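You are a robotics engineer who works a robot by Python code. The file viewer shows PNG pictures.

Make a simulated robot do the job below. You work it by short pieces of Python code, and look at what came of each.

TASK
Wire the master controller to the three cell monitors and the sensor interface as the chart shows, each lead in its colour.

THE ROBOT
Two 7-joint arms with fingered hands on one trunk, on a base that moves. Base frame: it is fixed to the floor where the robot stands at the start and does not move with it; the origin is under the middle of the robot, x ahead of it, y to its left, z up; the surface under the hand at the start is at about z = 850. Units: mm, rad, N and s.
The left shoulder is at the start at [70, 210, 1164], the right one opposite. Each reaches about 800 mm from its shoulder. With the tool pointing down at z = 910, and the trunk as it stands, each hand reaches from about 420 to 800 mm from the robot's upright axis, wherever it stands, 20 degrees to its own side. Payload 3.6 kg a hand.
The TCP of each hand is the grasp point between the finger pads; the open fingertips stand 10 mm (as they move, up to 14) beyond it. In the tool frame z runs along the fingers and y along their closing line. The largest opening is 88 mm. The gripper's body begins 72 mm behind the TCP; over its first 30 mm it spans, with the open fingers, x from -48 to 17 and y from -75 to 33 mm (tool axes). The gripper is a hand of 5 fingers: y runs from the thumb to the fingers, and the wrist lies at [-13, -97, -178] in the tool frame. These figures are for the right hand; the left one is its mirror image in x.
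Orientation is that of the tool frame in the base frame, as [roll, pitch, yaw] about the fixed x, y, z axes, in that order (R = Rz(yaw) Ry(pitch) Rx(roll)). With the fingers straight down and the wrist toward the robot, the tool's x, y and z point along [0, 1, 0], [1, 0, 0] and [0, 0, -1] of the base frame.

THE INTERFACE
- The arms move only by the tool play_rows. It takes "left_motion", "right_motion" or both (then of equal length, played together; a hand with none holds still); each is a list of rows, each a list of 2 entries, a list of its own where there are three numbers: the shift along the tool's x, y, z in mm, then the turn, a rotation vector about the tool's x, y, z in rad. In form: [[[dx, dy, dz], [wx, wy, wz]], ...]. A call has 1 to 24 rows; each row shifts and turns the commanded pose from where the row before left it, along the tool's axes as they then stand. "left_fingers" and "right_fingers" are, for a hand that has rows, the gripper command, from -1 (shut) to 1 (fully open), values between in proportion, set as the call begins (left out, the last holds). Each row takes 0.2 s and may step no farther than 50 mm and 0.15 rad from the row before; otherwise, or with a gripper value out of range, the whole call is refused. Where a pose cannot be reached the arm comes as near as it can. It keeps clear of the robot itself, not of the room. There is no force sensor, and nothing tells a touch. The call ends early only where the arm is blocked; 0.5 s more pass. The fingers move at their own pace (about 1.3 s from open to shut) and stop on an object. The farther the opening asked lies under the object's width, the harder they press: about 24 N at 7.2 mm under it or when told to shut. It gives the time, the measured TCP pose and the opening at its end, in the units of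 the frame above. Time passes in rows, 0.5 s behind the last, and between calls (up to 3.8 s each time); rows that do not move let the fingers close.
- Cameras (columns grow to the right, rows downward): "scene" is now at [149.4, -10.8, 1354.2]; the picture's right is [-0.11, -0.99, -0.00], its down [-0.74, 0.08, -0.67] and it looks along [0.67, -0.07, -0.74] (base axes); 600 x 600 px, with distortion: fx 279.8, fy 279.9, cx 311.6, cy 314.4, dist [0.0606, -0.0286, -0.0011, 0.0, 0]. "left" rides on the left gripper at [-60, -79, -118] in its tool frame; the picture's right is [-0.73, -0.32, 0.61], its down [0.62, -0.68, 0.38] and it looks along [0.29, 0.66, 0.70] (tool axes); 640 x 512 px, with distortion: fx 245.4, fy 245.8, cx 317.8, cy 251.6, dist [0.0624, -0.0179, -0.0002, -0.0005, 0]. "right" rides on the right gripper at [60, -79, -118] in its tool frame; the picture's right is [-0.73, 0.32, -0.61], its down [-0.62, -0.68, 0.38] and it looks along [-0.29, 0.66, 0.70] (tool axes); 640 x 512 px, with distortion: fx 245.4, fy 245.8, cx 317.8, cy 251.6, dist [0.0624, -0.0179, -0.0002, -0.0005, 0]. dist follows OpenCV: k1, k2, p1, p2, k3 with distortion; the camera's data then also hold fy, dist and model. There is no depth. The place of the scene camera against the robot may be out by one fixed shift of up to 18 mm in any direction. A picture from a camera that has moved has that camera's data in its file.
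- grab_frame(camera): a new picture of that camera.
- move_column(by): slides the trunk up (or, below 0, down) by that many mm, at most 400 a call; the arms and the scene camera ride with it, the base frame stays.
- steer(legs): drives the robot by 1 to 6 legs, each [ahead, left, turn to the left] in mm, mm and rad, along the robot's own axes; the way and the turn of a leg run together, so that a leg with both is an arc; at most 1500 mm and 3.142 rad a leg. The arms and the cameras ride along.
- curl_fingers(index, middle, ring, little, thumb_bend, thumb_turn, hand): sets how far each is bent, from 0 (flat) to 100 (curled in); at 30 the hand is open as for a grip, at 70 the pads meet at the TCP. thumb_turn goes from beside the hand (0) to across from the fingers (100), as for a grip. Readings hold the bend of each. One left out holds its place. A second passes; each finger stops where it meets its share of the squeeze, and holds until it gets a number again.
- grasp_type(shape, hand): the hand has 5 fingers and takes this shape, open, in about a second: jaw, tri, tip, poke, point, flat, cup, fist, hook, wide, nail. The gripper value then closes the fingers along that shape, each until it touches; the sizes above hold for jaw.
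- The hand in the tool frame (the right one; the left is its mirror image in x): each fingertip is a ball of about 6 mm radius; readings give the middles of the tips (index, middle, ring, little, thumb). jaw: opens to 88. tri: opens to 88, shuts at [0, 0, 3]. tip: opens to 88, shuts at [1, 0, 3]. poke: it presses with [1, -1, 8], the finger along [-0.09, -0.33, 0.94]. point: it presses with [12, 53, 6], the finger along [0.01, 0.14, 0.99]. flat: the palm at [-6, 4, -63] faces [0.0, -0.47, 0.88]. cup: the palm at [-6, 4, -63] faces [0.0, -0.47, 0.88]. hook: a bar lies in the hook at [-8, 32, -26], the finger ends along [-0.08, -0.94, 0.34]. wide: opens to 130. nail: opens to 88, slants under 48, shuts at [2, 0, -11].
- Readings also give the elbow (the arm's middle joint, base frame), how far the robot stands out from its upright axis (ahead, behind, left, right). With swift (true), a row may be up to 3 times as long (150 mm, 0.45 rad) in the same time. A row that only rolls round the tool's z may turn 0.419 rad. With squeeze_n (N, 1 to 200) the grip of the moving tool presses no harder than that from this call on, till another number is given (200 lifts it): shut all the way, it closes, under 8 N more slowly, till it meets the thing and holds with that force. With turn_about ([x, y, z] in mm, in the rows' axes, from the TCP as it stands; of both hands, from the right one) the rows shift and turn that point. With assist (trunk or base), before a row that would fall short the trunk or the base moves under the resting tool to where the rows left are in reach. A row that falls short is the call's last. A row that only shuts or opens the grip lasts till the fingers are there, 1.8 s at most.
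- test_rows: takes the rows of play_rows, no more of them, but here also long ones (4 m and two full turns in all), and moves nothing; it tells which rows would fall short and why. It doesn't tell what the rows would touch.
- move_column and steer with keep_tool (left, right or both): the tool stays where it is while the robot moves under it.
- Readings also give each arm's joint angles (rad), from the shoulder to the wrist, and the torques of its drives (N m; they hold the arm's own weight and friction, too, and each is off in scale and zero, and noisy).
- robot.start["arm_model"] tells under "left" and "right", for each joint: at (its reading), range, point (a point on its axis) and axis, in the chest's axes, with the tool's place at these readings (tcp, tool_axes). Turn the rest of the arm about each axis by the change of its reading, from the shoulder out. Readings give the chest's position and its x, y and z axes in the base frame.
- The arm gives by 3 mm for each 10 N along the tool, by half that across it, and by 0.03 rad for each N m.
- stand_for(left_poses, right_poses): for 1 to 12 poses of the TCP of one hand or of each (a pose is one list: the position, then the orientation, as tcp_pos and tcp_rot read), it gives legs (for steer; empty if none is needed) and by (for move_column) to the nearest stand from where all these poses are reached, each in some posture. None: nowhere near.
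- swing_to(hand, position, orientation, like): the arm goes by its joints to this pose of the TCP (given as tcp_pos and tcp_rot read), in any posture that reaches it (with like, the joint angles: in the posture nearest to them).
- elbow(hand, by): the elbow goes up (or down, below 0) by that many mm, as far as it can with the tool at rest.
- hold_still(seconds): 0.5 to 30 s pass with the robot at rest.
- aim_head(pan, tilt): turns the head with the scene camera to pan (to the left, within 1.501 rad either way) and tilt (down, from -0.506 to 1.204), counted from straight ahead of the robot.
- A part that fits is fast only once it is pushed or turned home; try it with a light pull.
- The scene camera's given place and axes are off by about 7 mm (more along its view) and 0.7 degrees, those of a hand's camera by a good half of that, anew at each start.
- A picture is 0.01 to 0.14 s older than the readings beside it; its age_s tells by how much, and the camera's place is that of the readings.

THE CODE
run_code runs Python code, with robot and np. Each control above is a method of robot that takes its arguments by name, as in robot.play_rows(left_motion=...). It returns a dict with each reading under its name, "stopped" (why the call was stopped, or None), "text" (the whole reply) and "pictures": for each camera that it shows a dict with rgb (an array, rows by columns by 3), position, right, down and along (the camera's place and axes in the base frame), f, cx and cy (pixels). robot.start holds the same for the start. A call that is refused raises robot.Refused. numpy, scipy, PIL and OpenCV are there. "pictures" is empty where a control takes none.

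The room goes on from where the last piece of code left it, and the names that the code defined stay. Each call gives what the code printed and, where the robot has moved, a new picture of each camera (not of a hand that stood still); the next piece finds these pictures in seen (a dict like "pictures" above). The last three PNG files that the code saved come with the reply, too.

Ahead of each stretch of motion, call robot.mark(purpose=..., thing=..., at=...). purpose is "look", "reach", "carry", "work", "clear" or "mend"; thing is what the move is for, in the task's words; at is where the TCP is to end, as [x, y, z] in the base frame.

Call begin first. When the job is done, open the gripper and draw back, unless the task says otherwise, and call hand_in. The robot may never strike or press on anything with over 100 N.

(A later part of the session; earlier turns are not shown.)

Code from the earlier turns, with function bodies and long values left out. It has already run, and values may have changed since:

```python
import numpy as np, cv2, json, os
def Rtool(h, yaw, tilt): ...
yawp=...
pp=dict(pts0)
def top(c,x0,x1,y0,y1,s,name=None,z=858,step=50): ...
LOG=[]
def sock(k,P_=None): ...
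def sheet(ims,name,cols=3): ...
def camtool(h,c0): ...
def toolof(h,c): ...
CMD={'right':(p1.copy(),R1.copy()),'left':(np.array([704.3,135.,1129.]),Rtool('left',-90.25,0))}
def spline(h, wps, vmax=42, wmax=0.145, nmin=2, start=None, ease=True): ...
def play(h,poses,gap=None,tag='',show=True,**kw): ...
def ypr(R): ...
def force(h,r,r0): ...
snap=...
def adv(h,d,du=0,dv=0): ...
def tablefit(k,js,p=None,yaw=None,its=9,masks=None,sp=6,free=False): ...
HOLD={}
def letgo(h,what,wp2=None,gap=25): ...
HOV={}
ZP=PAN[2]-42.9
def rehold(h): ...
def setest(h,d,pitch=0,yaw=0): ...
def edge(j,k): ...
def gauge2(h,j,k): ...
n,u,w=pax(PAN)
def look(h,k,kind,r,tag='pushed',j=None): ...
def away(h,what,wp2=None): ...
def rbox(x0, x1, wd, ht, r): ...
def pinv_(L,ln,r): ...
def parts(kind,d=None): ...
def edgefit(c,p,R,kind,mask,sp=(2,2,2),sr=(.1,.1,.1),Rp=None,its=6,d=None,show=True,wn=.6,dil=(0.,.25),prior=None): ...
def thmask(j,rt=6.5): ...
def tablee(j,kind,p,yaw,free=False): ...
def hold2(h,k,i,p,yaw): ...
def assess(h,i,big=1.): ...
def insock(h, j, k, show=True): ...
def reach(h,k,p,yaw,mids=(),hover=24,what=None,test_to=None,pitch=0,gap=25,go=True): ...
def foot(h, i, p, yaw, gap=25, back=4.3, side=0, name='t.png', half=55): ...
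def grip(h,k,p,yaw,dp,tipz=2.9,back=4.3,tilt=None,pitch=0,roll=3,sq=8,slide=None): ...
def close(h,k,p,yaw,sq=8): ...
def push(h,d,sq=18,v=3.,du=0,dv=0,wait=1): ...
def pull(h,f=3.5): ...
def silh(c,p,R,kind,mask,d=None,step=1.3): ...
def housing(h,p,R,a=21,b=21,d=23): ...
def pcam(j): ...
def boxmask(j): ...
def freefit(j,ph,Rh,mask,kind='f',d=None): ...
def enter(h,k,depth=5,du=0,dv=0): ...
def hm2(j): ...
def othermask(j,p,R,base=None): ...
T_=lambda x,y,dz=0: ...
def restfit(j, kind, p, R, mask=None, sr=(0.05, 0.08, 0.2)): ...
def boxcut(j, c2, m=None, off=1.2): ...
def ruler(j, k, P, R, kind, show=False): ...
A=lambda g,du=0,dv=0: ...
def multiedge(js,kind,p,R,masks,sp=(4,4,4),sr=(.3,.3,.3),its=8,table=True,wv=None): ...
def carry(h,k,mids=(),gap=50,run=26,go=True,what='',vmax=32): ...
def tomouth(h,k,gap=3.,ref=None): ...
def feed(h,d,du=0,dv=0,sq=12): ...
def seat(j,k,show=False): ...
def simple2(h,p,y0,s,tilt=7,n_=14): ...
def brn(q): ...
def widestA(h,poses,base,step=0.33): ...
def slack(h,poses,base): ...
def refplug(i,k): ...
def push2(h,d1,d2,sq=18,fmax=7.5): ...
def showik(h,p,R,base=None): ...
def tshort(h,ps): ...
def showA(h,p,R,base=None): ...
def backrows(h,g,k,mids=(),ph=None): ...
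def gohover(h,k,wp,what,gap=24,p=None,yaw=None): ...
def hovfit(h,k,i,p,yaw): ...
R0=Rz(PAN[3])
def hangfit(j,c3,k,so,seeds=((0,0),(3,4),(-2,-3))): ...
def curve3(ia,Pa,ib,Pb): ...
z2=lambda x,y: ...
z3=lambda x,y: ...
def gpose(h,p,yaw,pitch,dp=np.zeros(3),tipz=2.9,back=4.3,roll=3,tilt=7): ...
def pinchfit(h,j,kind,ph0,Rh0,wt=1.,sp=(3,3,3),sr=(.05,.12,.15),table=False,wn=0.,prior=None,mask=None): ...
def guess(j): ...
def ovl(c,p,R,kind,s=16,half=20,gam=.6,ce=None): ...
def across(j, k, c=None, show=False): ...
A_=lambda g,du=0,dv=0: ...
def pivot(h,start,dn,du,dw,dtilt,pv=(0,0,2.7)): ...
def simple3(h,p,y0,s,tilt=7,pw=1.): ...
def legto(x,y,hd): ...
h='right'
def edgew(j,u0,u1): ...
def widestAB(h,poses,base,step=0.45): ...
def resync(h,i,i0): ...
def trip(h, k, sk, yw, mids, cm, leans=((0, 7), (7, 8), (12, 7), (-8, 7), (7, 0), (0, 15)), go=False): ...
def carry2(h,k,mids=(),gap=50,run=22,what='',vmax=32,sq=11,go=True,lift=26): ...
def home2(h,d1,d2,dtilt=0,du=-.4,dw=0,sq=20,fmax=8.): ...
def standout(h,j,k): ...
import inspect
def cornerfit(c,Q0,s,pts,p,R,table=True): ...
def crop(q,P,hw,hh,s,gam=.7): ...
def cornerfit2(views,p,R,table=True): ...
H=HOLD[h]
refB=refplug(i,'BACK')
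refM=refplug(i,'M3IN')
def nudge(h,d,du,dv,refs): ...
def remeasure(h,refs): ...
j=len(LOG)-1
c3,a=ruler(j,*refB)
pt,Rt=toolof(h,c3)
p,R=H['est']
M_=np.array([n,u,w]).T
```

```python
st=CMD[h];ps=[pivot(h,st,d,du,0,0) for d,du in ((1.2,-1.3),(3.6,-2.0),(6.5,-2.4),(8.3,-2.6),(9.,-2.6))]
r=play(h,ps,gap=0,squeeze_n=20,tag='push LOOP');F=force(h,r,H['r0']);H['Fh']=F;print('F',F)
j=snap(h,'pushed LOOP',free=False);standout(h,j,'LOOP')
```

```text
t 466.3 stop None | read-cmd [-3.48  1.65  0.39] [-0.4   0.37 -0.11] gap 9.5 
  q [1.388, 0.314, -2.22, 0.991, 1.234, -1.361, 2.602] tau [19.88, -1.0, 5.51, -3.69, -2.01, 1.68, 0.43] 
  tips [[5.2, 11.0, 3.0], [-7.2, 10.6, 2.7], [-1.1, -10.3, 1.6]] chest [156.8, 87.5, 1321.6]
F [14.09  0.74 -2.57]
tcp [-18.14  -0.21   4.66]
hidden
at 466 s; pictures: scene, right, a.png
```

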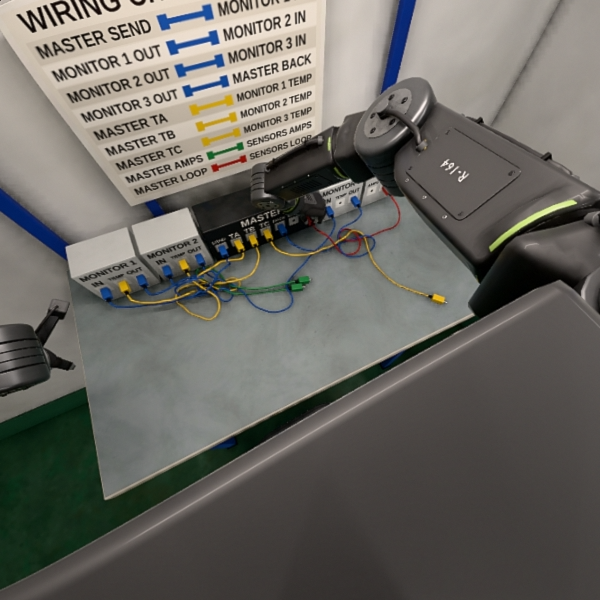

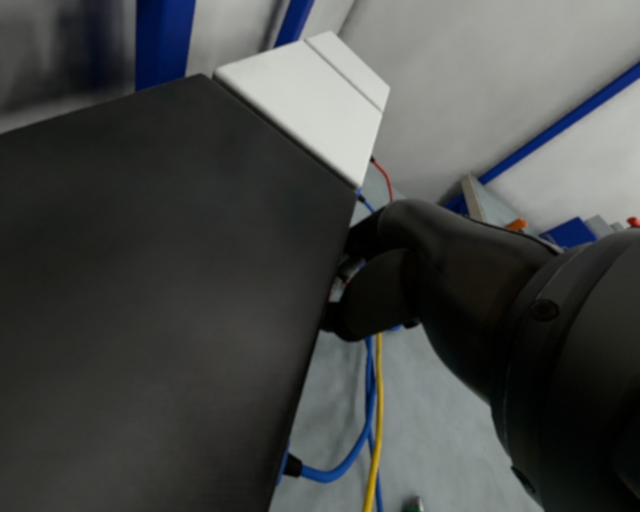

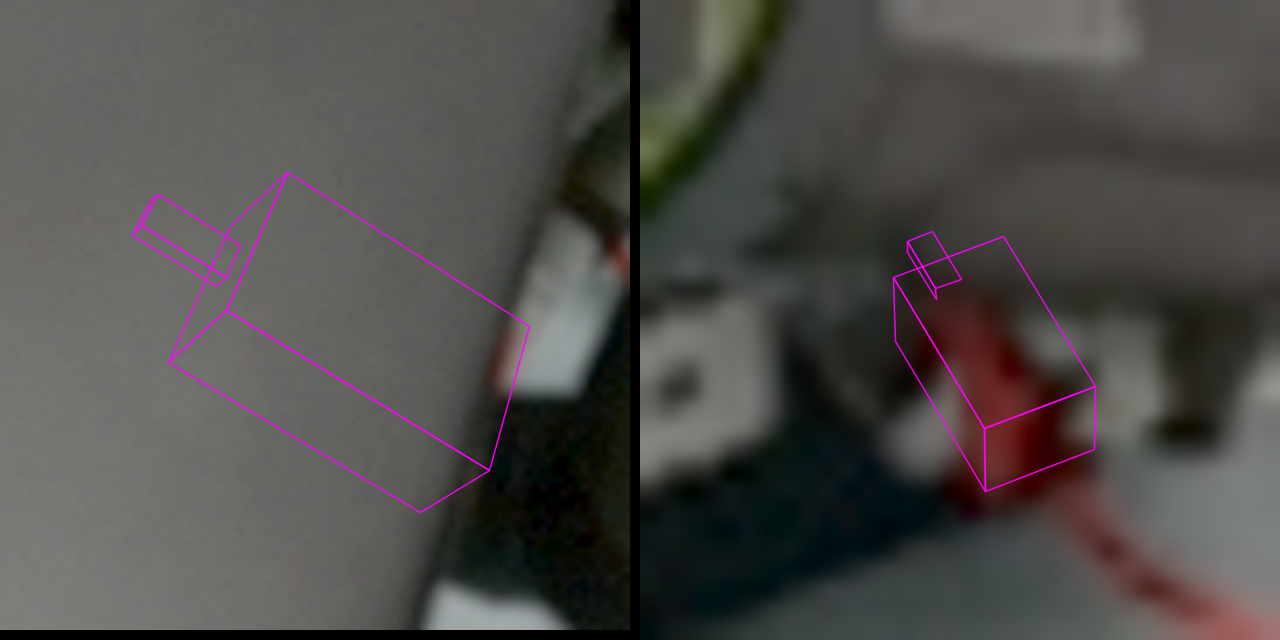

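```python
F=pull(h,4.0)
j=snap(h,'pulled LOOP',free=False);standout(h,j,'LOOP')
js=len(LOG)-1;print(LOG[js]['cam'])
pw,Rw,V=tablefit('y6',(js,),p=np.array([402,-368,857.]),yaw=205);print(pw,ypr(Rw))
top(pcam(js),340,800,-520,-100,2.5,'c.png');
```

```text
t 467.4 stop None | read-cmd [3.06 2.43 0.49] [-0.31  0.02  0.02] gap 9.6 
  q [1.405, 0.323, -2.25, 1.037, 1.241, -1.349, 2.642] tau [14.58, 0.66, 3.56, -0.46, 0.08, -0.18, 0.07] 
  tips [[5.2, 11.0, 3.0], [-7.2, 10.6, 2.7], [2.3, -11.0, 3.0]] chest [159.4, 88.7, 1322.6]
pull F [-0.56  0.48 -2.  ]
tcp [-20.97  -1.1    3.92]
hidden
scene
[ 407.92 -368.92  856.75] [-141.6   -0.     0. ]
at 467 s; pictures: scene, a.png, c.png
```

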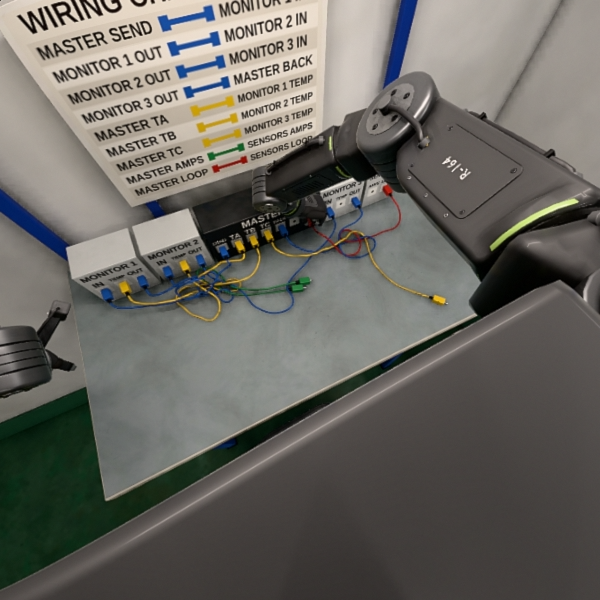

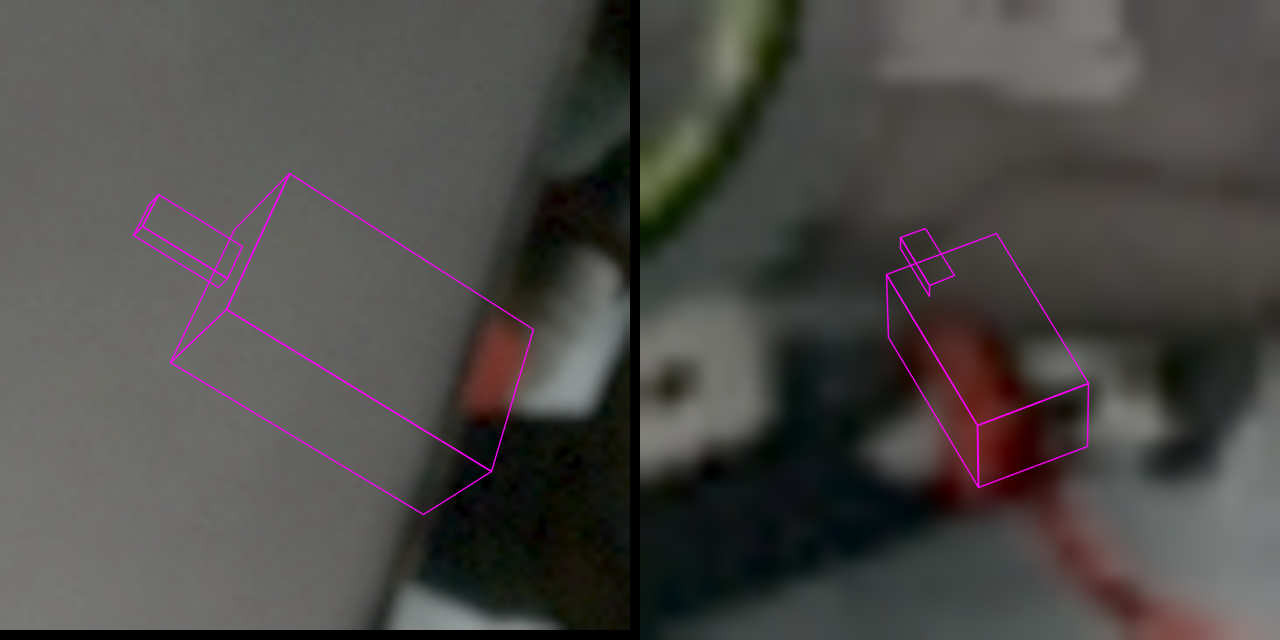

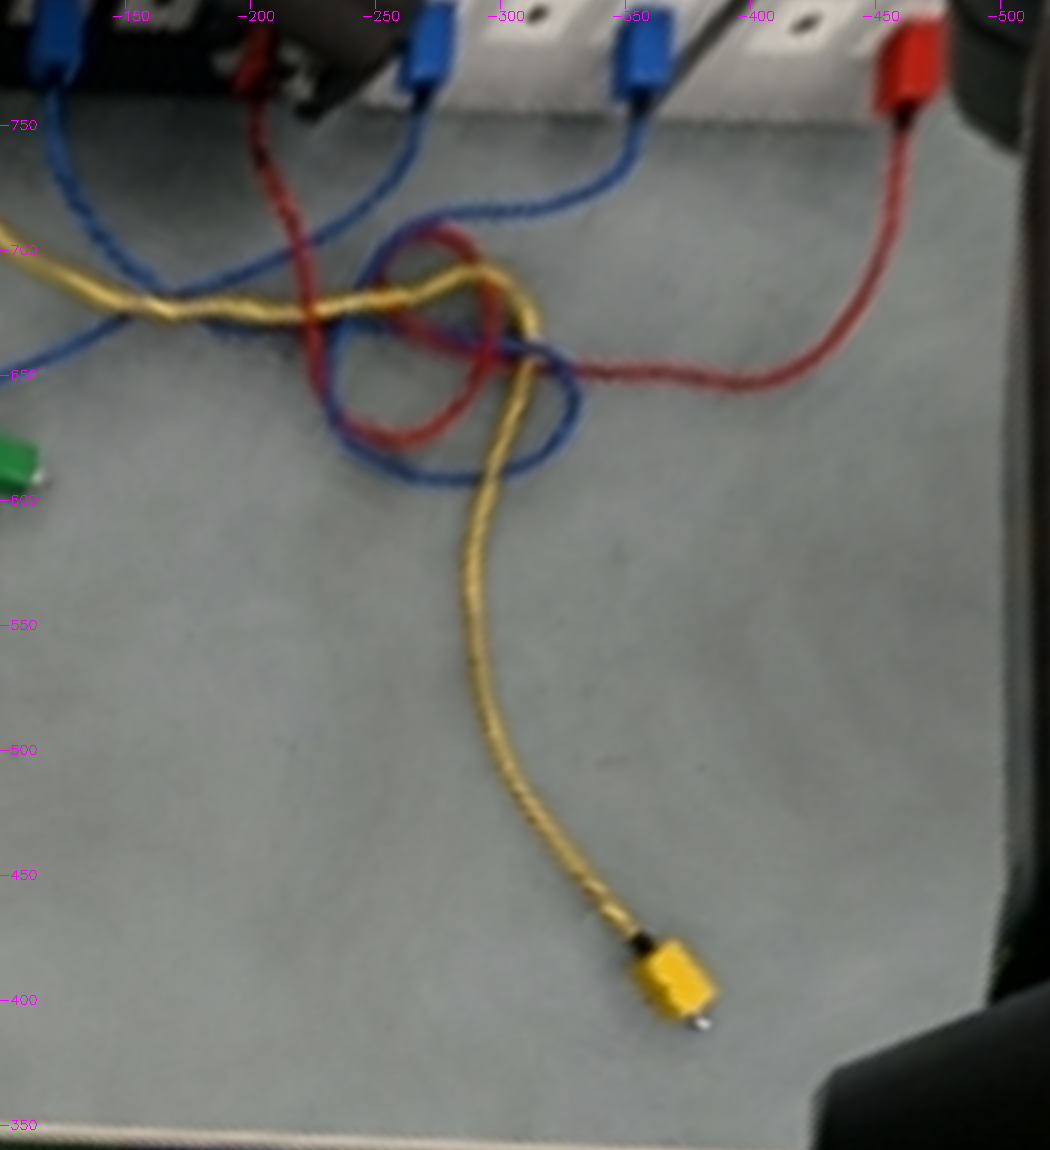

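```python
r=play(h,spline(h,[adv(h,-2.0,.6)],vmax=2,nmin=2),tag='pull LOOP');print('pull F',force(h,r,H['r0']))
j=snap(h,'pulled LOOP',free=False);standout(h,j,'LOOP')
```

```text
t 468.5 stop None | read-cmd [ 3.19  3.95 -0.01] [-0.19  0.07  0.21] gap 9.5 
  q [1.408, 0.332, -2.251, 1.059, 1.236, -1.349, 2.655] tau [13.55, 1.17, 3.16, -1.06, 0.24, -0.91, -0.05] 
  tips [[5.2, 11.0, 3.0], [-7.9, 8.9, 3.5], [3.5, -10.3, 1.5]] chest [159.8, 89.1, 1322.6]
pull F [-3.49 -1.21 -0.38]
tcp [-23.46  -2.02   3.91]
stands out 0.7 u -1.3 10 0.26
at 468 s; pictures: scene, a.png
```

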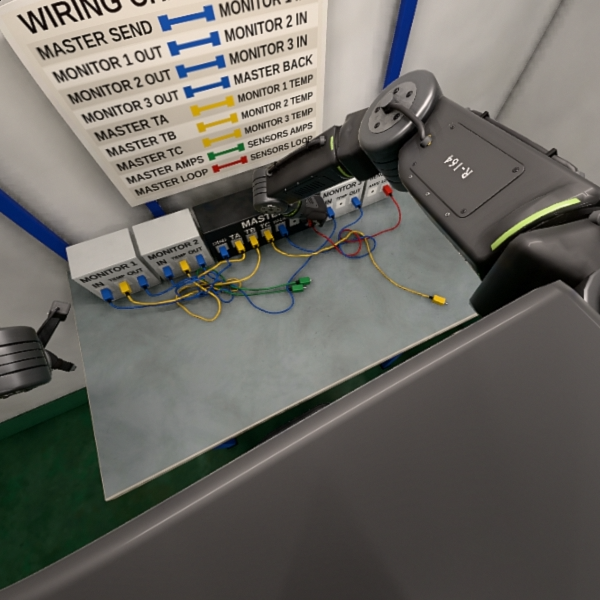

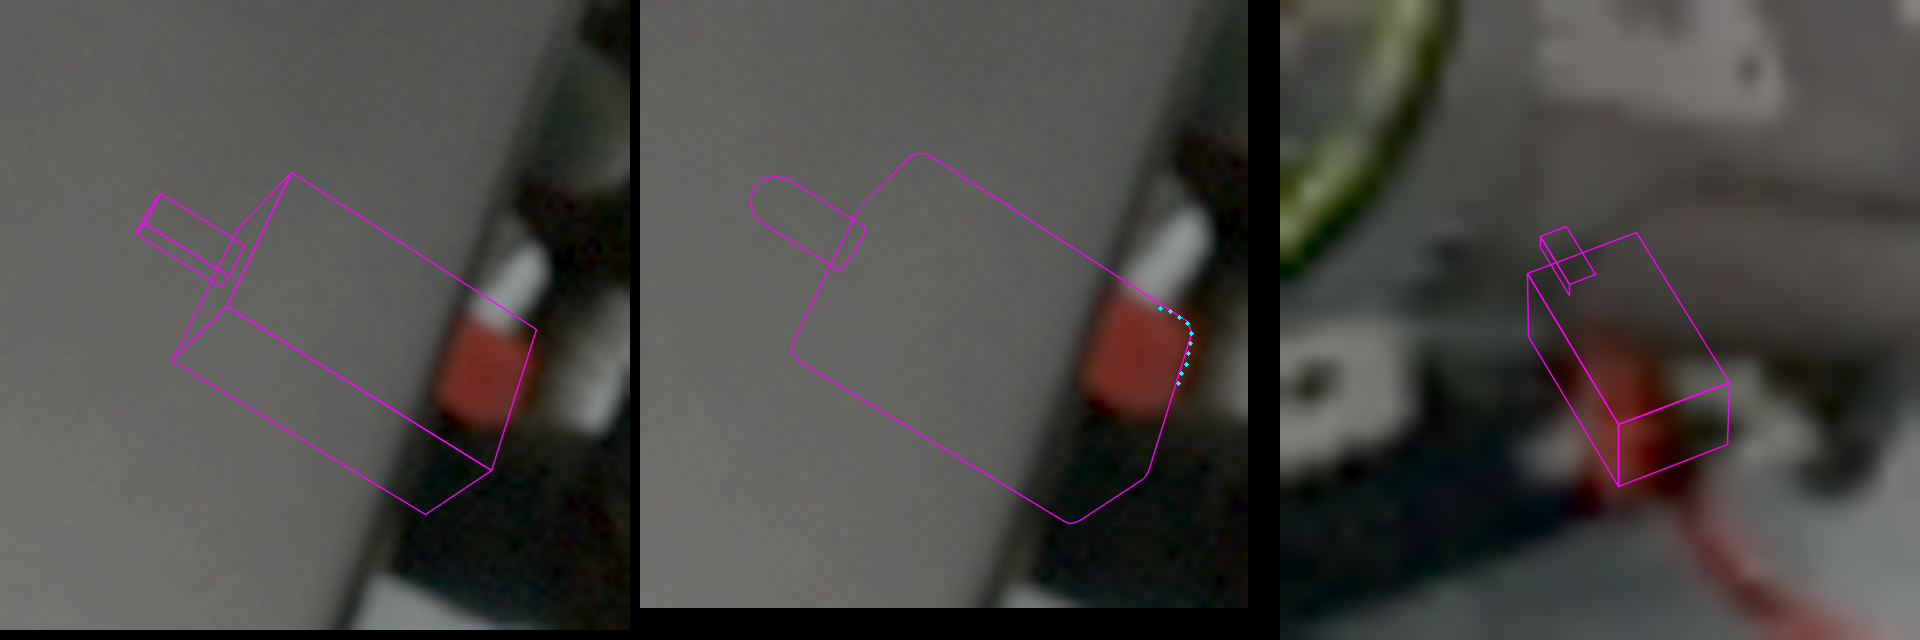

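```python
i=letgo(h,'red lead at MASTER LOOP',wp2=[(np.array([670.,-207,946]),Rtool(h,32,7))],gap=22)
def seats(i,ks,nim=3):
    ims=[]
    for k in ks:
        s_=seat(i,k,True)
        if s_: print(k,'%.2f'%s_[0],np.round(s_[2],1),'rms %.2f'%s_[1]['rms']);ims.append(s_[1]['im'])
    if ims: sheet(ims[:nim],'a.png')
seats(i,('LOOP','BACK','M3IN','M3OUT','TC'))
```

```text
LOOP 0.60 [-1.7 -0.7  1.6] rms 0.37
BACK 0.10 [ 1.  -0.7  0.1] rms 0.24
M3IN -0.23 [-1.7  0.2  0.1] rms 0.22
at 471 s; pictures: scene, right, a.png
```

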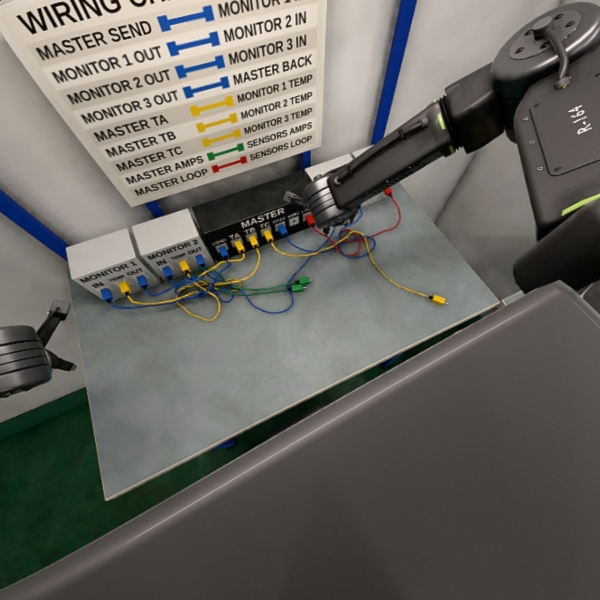

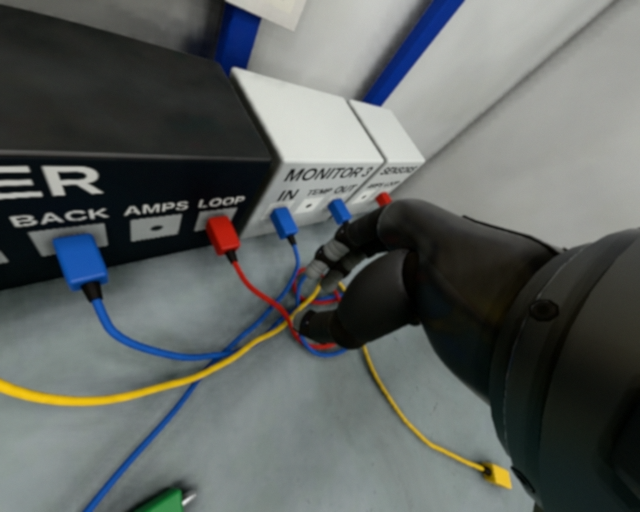

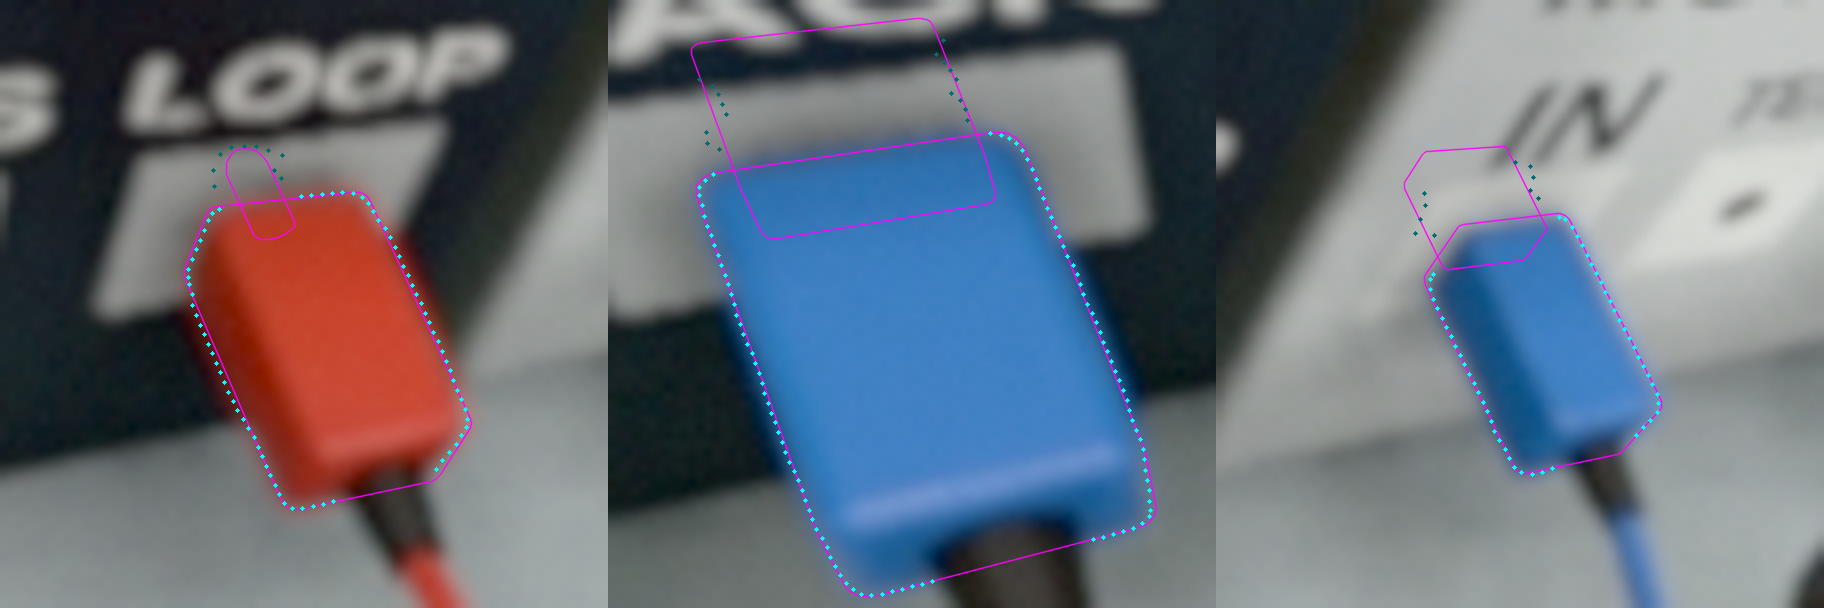

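```python
pp['y6']=np.array([407.9,-368.9,ZP]);yawp['y6']=-141.6
for mids,cm in [([(625,-225,942,100,.5),(520,-300,928,180,1)],[(510,-320,902,.1),(600,-270,910,.35),(632,-270,912,.7)]),
                ([(625,-225,942,100,.5),(520,-300,928,180,1)],[(510,-300,902,.1),(600,-235,910,.35),(632,-250,912,.7)]),
                ([(630,-205,942,110,.5),(540,-270,928,195,1)],[(510,-300,902,.08),(600,-225,910,.3),(632,-235,912,.7)])]:
    W=trip(h,'y6','M3T',221,mids,cm,leans=((8,8),))
```

```text
8 8 24 30 OK | OK
8 8 24 31 OK | OK
8 8 25 31 OK | OK
at 471 s; pictures: scene
```

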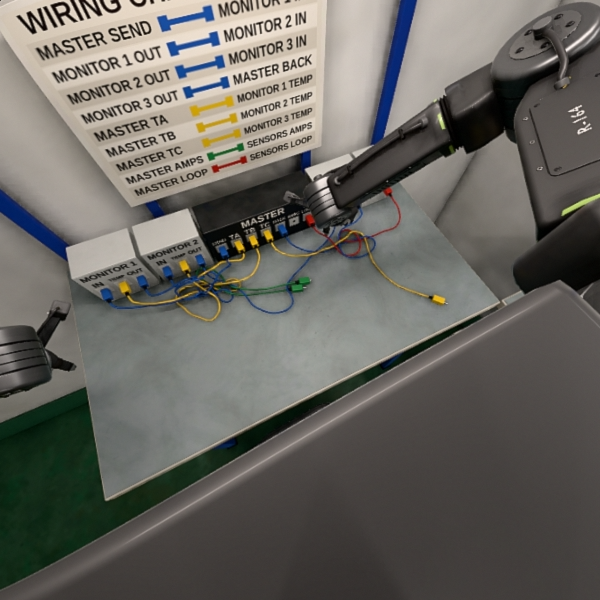

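```python
cmy6=[(510,-315,902,.1),(600,-260,912,.35),(632,-265,914,.7)]
W=trip(h,'y6','M3T',221,[(625,-225,942,100,.5),(520,-300,928,180,1)],cmy6,leans=((8,8),))
i=gohover(h,'y6',W[0],'yellow lead (free end)',gap=24)
```

```text
8 8 24 30 OK | OK
t 477.3 stop None | read-cmd [1.39 1.86 1.18] [ 0.01  0.3  -0.31] gap 22.4 
  q [1.194, 1.36, -2.035, 1.489, 2.056, -1.246, -2.37] tau [6.77, 4.14, 4.22, 0.31, 0.21, -0.45, 0.13] 
  tips [[7.2, 18.8, 3.5], [-6.6, 17.9, 3.0], [-0.4, -18.1, 2.7]] chest [159.2, 85.7, 1321.3]
first [ 407.48 -368.48  856.75] [-143.51   -0.      0.  ]
plug [ 407.73 -368.58  856.75] [-144.1   -0.     0. ] rms 0.31 dil 0.24 arm offset [1.42 1.16 1.06] 0
at 477 s; pictures: scene, right, a.png, t.png
```

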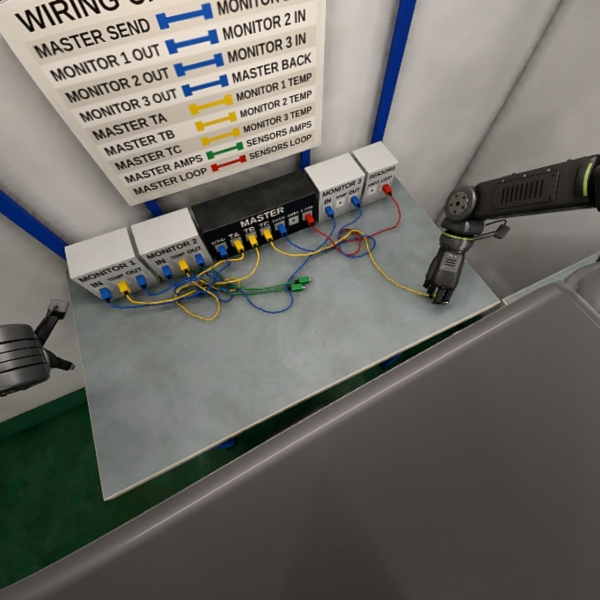

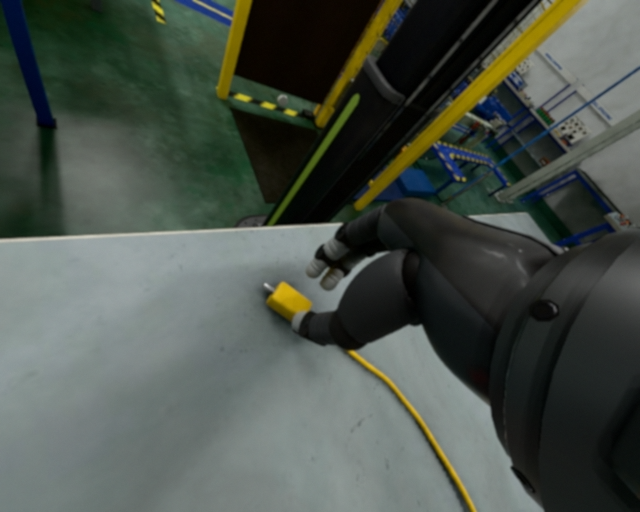

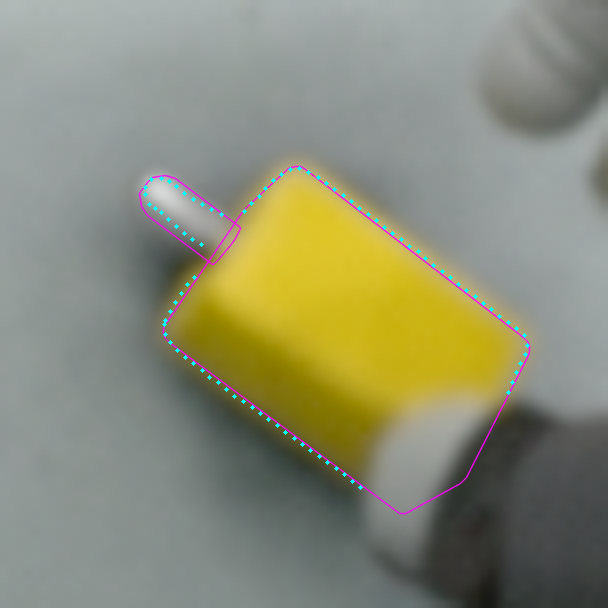

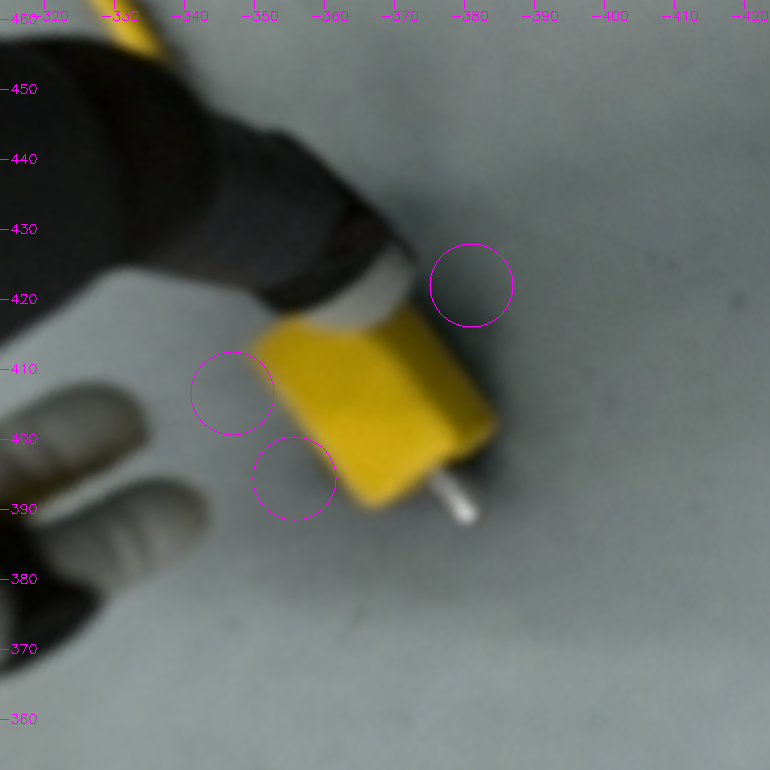

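```python
V=HOV[h];dp=np.array([1.8,2.0,.6]);g=gpose(h,V['p'],218.5,0,dp);t=tshort(h,[g]);print(t)
if t=='OK': i=grip(h,'y6',V['p'],218.5,dp,back=4.)
```

```text
OK
  F [-0.76  0.62 -3.13]
t 479.9 stop None | read-cmd [-0.03  3.69  2.08] [-0.28  0.28 -0.19] gap 8.8 
  q [1.108, 1.285, -2.03, 1.354, 2.169, -1.236, -2.449] tau [6.24, 5.2, 3.11, 0.12, 0.16, -0.09, 0.01] 
  tips [[8.9, 10.2, 3.7], [-7.2, 11.1, 2.9], [-0.1, -13.9, 3.2]] chest [157.6, 86.5, 1320.4]
  F [ 0.51 -0.47 -0.56]
closed: tool-cmd [0.25 3.41 2.33] in hand [ 3.22 -1.23  5.  ] [ 1.59 -7.28  3.13] rms 0.38 dil 0.31 tips in plug [[5.1, -11.5, 2.6], [-10.9, -12.0, 1.4], [-3.2, 12.8, 0.7]]
at 480 s; pictures: scene, right, a.png
```

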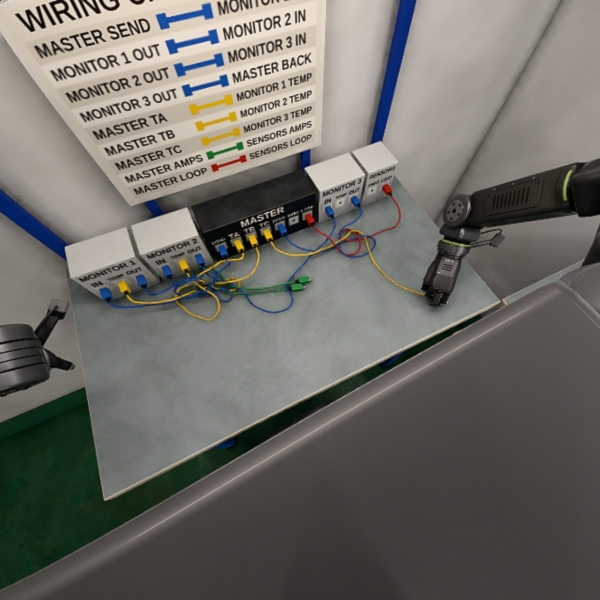

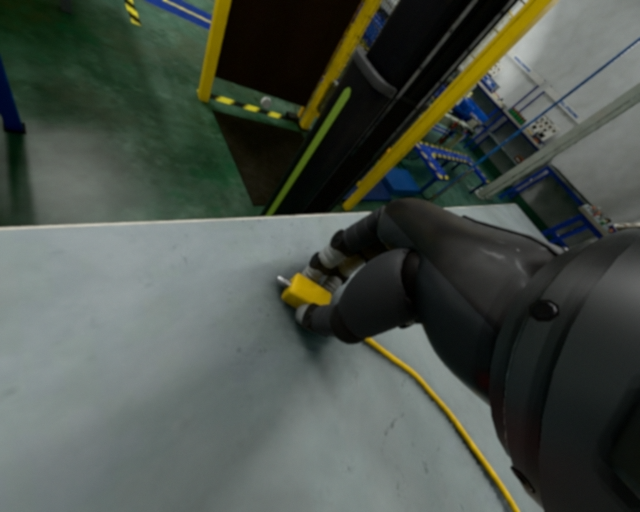

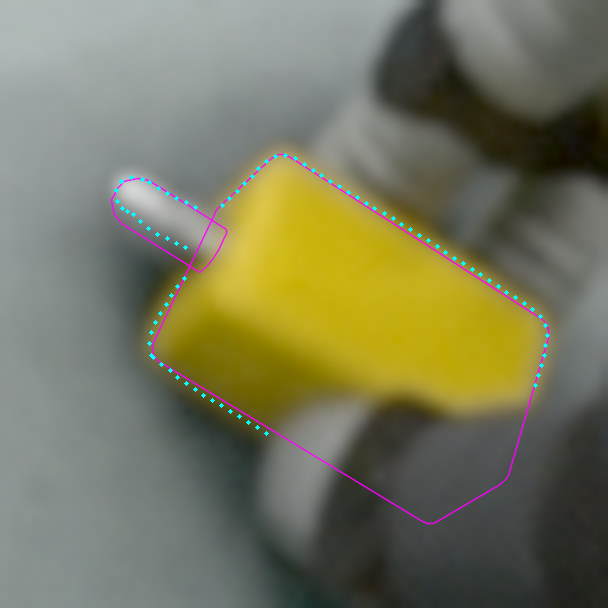

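```python
i=carry2(h,'M3T',cmy6,what='yellow lead to MONITOR 3 TEMP')
if i is not None:
    H=HOLD[h];refM=refplug(i,'M3IN');refO=refplug(i,'M3OUT')
```

```text
rows 33
t 488.1 stop None | read-cmd [ 3.13  4.01 -0.15] [-0.17  0.14  0.06] gap 7.6 
  q [1.386, 0.707, -2.126, 1.381, 0.981, -1.388, 2.655] tau [13.74, 2.02, 4.59, -0.28, -0.37, -0.42, 0.1] 
  tips [[6.9, 10.7, 4.2], [-7.4, 9.2, 3.2], [0.2, -12.9, 3.3]] chest [160.3, 87.0, 1321.2]
in hand [ 2.81 -1.62  5.64] [ 2.52 -7.83  3.47] tip change [-0.46 -0.76  0.86] rms 0.37 dil 0.31 tips [[3.3, -12.4, 2.7], [-10.9, -10.3, 1.6], [-2.4, 11.5, 1.3]] 
 arm offset [ 2.75  3.27 -0.18] [-0.18  0.14 -0.03] (np.float64(0.09), 12)
ref M3IN [-13.96  -0.85  -0.34] [-2.52  0.16 -1.28] rms 0.24 n 147
ref M3OUT [-13.42  -0.    -0.07] [-0.57 -0.14  0.26] rms 0.29 n 96
at 488 s; pictures: scene, right, a.png
```

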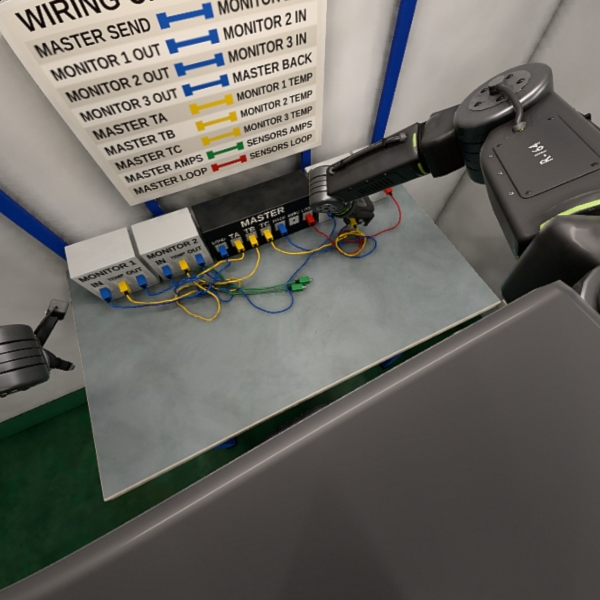

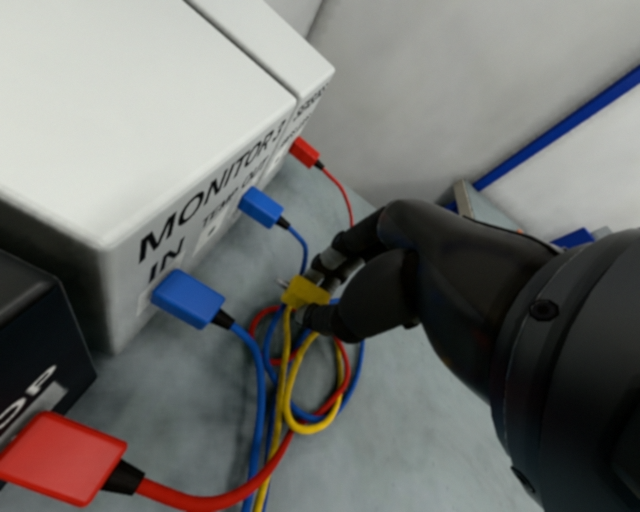

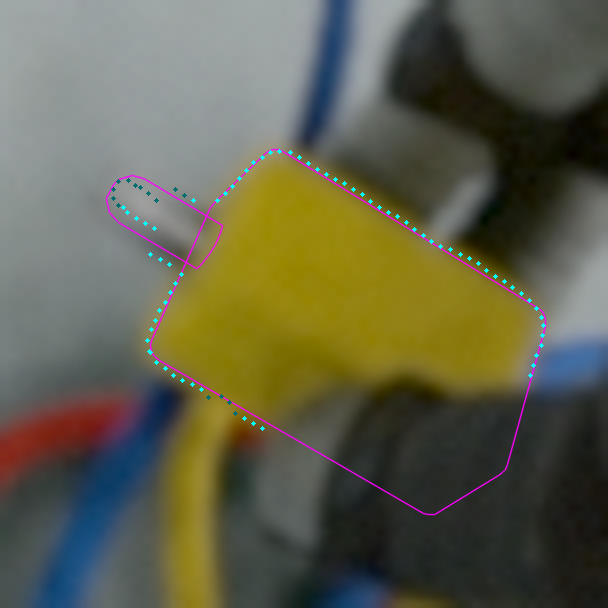

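```python
setest(h,(-.3,-.8,.7),-.5,1.)
e=tomouth(h,'M3T',3.,ref=refM)
j=len(LOG)-1
try:
    c3,a=ruler(j,*refO);pt,Rt=toolof(h,c3);p,R=H['est'];print((pt+Rt@(p+R[:,0]*23)-sock('M3T'))@M_)
    sheet([a,ovl(camtool(h,LOG[i]['c']),*H['est'],'p'),ovl(camtool(h,LOG[j]['c']),*H['est'],'p')],'b.png')
except Exception as e_: print(e_)
```

```text
tip [25.73 -2.66  8.62] [ 2.62 -7.72  3.26]
mouth M3T M3IN seen off by [ 0.78  0.62 -0.  ] rms 0.51 n 29 tool-cmd [ 1.82  1.26 -1.06]
offset cam [ 2.57  0.61 -1.06] read [ 3.72  0.24 -1.37] assumed [ 2.75  3.27 -0.18]
moved in pinch [ 0.83  0.06 -0.01] [ 0.62 -0.05  0.06] 30
tip n,u,w [-3.86  2.12 -0.94] ypr [-0.17 -0.12  0.05]
mouth M3T M3OUT seen off by [ 2.86  0.   -0.  ] rms 0.39 n 9 tool-cmd [-0.29  0.73 -1.06]
[-5.94  2.74 -0.94]
at 490 s; pictures: scene, right, a.png, b.png
```

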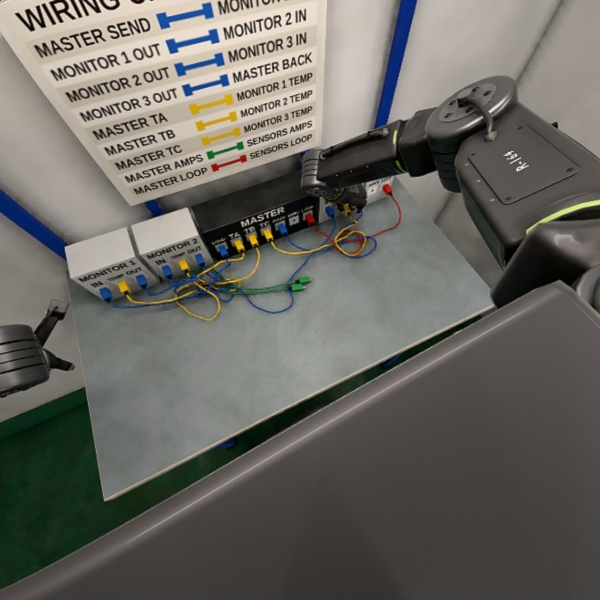

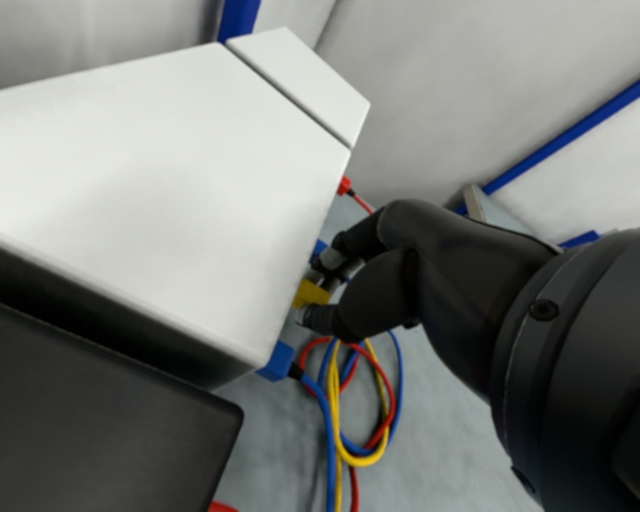

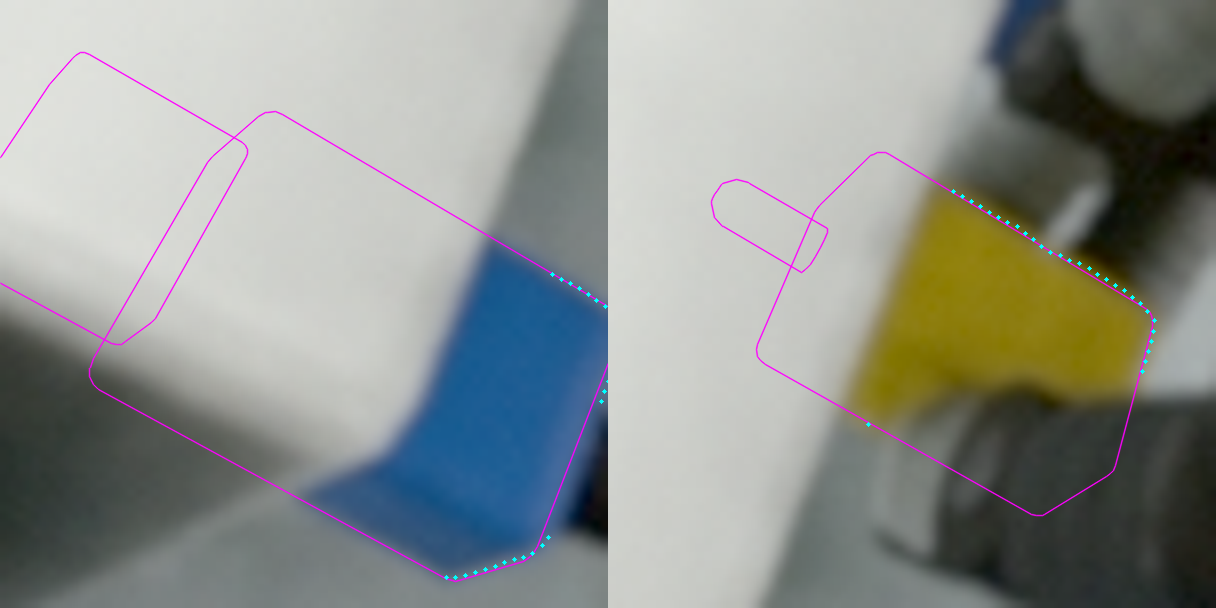

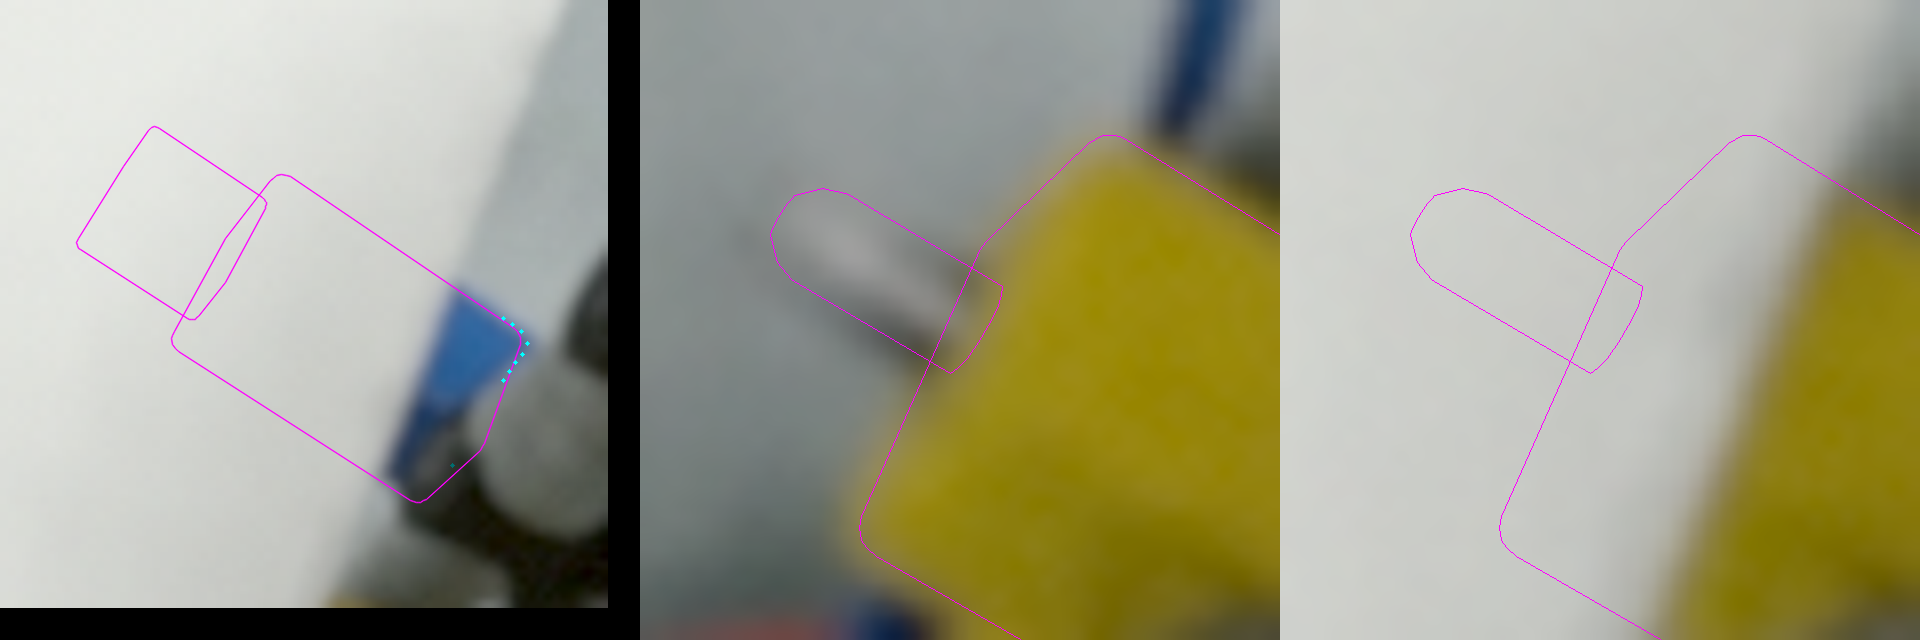

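```python
j=nudge(h,1.2,-1.7,.8,[refM])
c3,d=edge(j,'M3T');print(d)
```

```text
read [ 2.56  0.99 -0.67]
mouth M3T M3IN seen off by [ 0.12 -0.01 -0.  ] rms 0.38 n 32 tool-cmd [ 1.57  1.29 -0.63]
  tip [-2.89  0.38  0.38]
0.49999999999997335
at 490 s; pictures: scene, a.png
```

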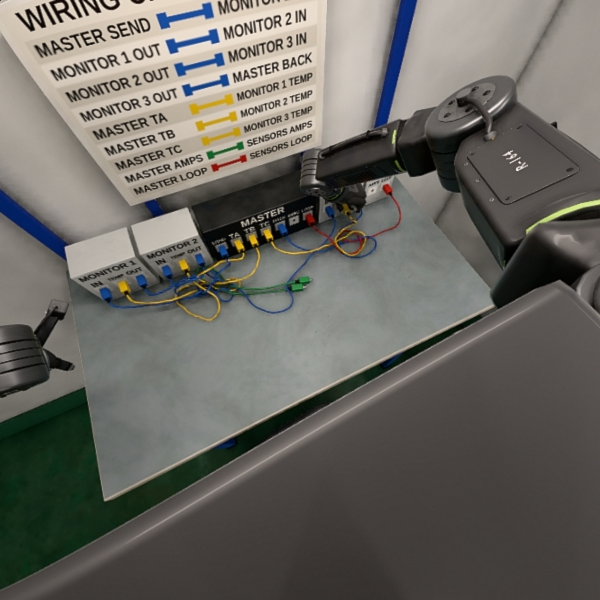

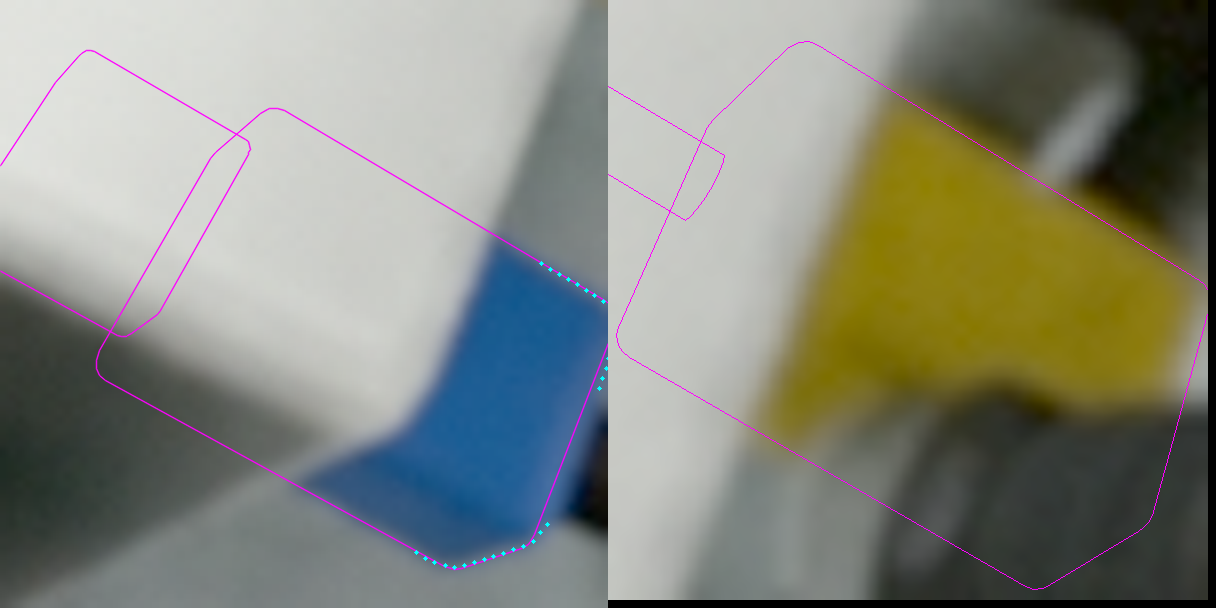

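```python
j=feed(h,5.4,-.4,-.15)
try:
    c3,a=ruler(j,*refM);pt,Rt=toolof(h,c3);p,R=H['est'];print('  tip',(pt+Rt@(p+R[:,0]*23)-sock('M3T'))@M_)
except Exception as e_: print(e_)
```

```text
t 491.4 stop None | read-cmd [1.14 1.62 0.58] [-0.08  0.2  -0.08] gap 8.8 
  q [1.339, 0.586, -2.059, 1.082, 1.038, -1.333, 2.499] tau [16.01, 0.28, 5.28, -1.39, -0.7, 0.27, 0.12] 
  tips [[7.7, 10.6, 2.1], [-7.4, 9.2, 3.2], [-0.6, -13.5, 2.2]] chest [159.4, 85.7, 1320.8]
F [ 3.4   0.69 -0.11]
tcp-panel 24.6 edge 1.0 | stands out 6.2 (sd 0.4) moved in pinch [ 0.7 -0.4  0.3] turn [ 0.4 -0.3  0. ] | u,w 0.5 1.7 rms 0.20 n 17
entered M3T M3IN seen off by [-0.9   0.55 -0.  ] rms 0.59 n 21 tool-cmd [1.14 1.65 0.55]
  tip [ 2.05 -0.39  1.33]
at 491 s; pictures: scene, right, a.png
```

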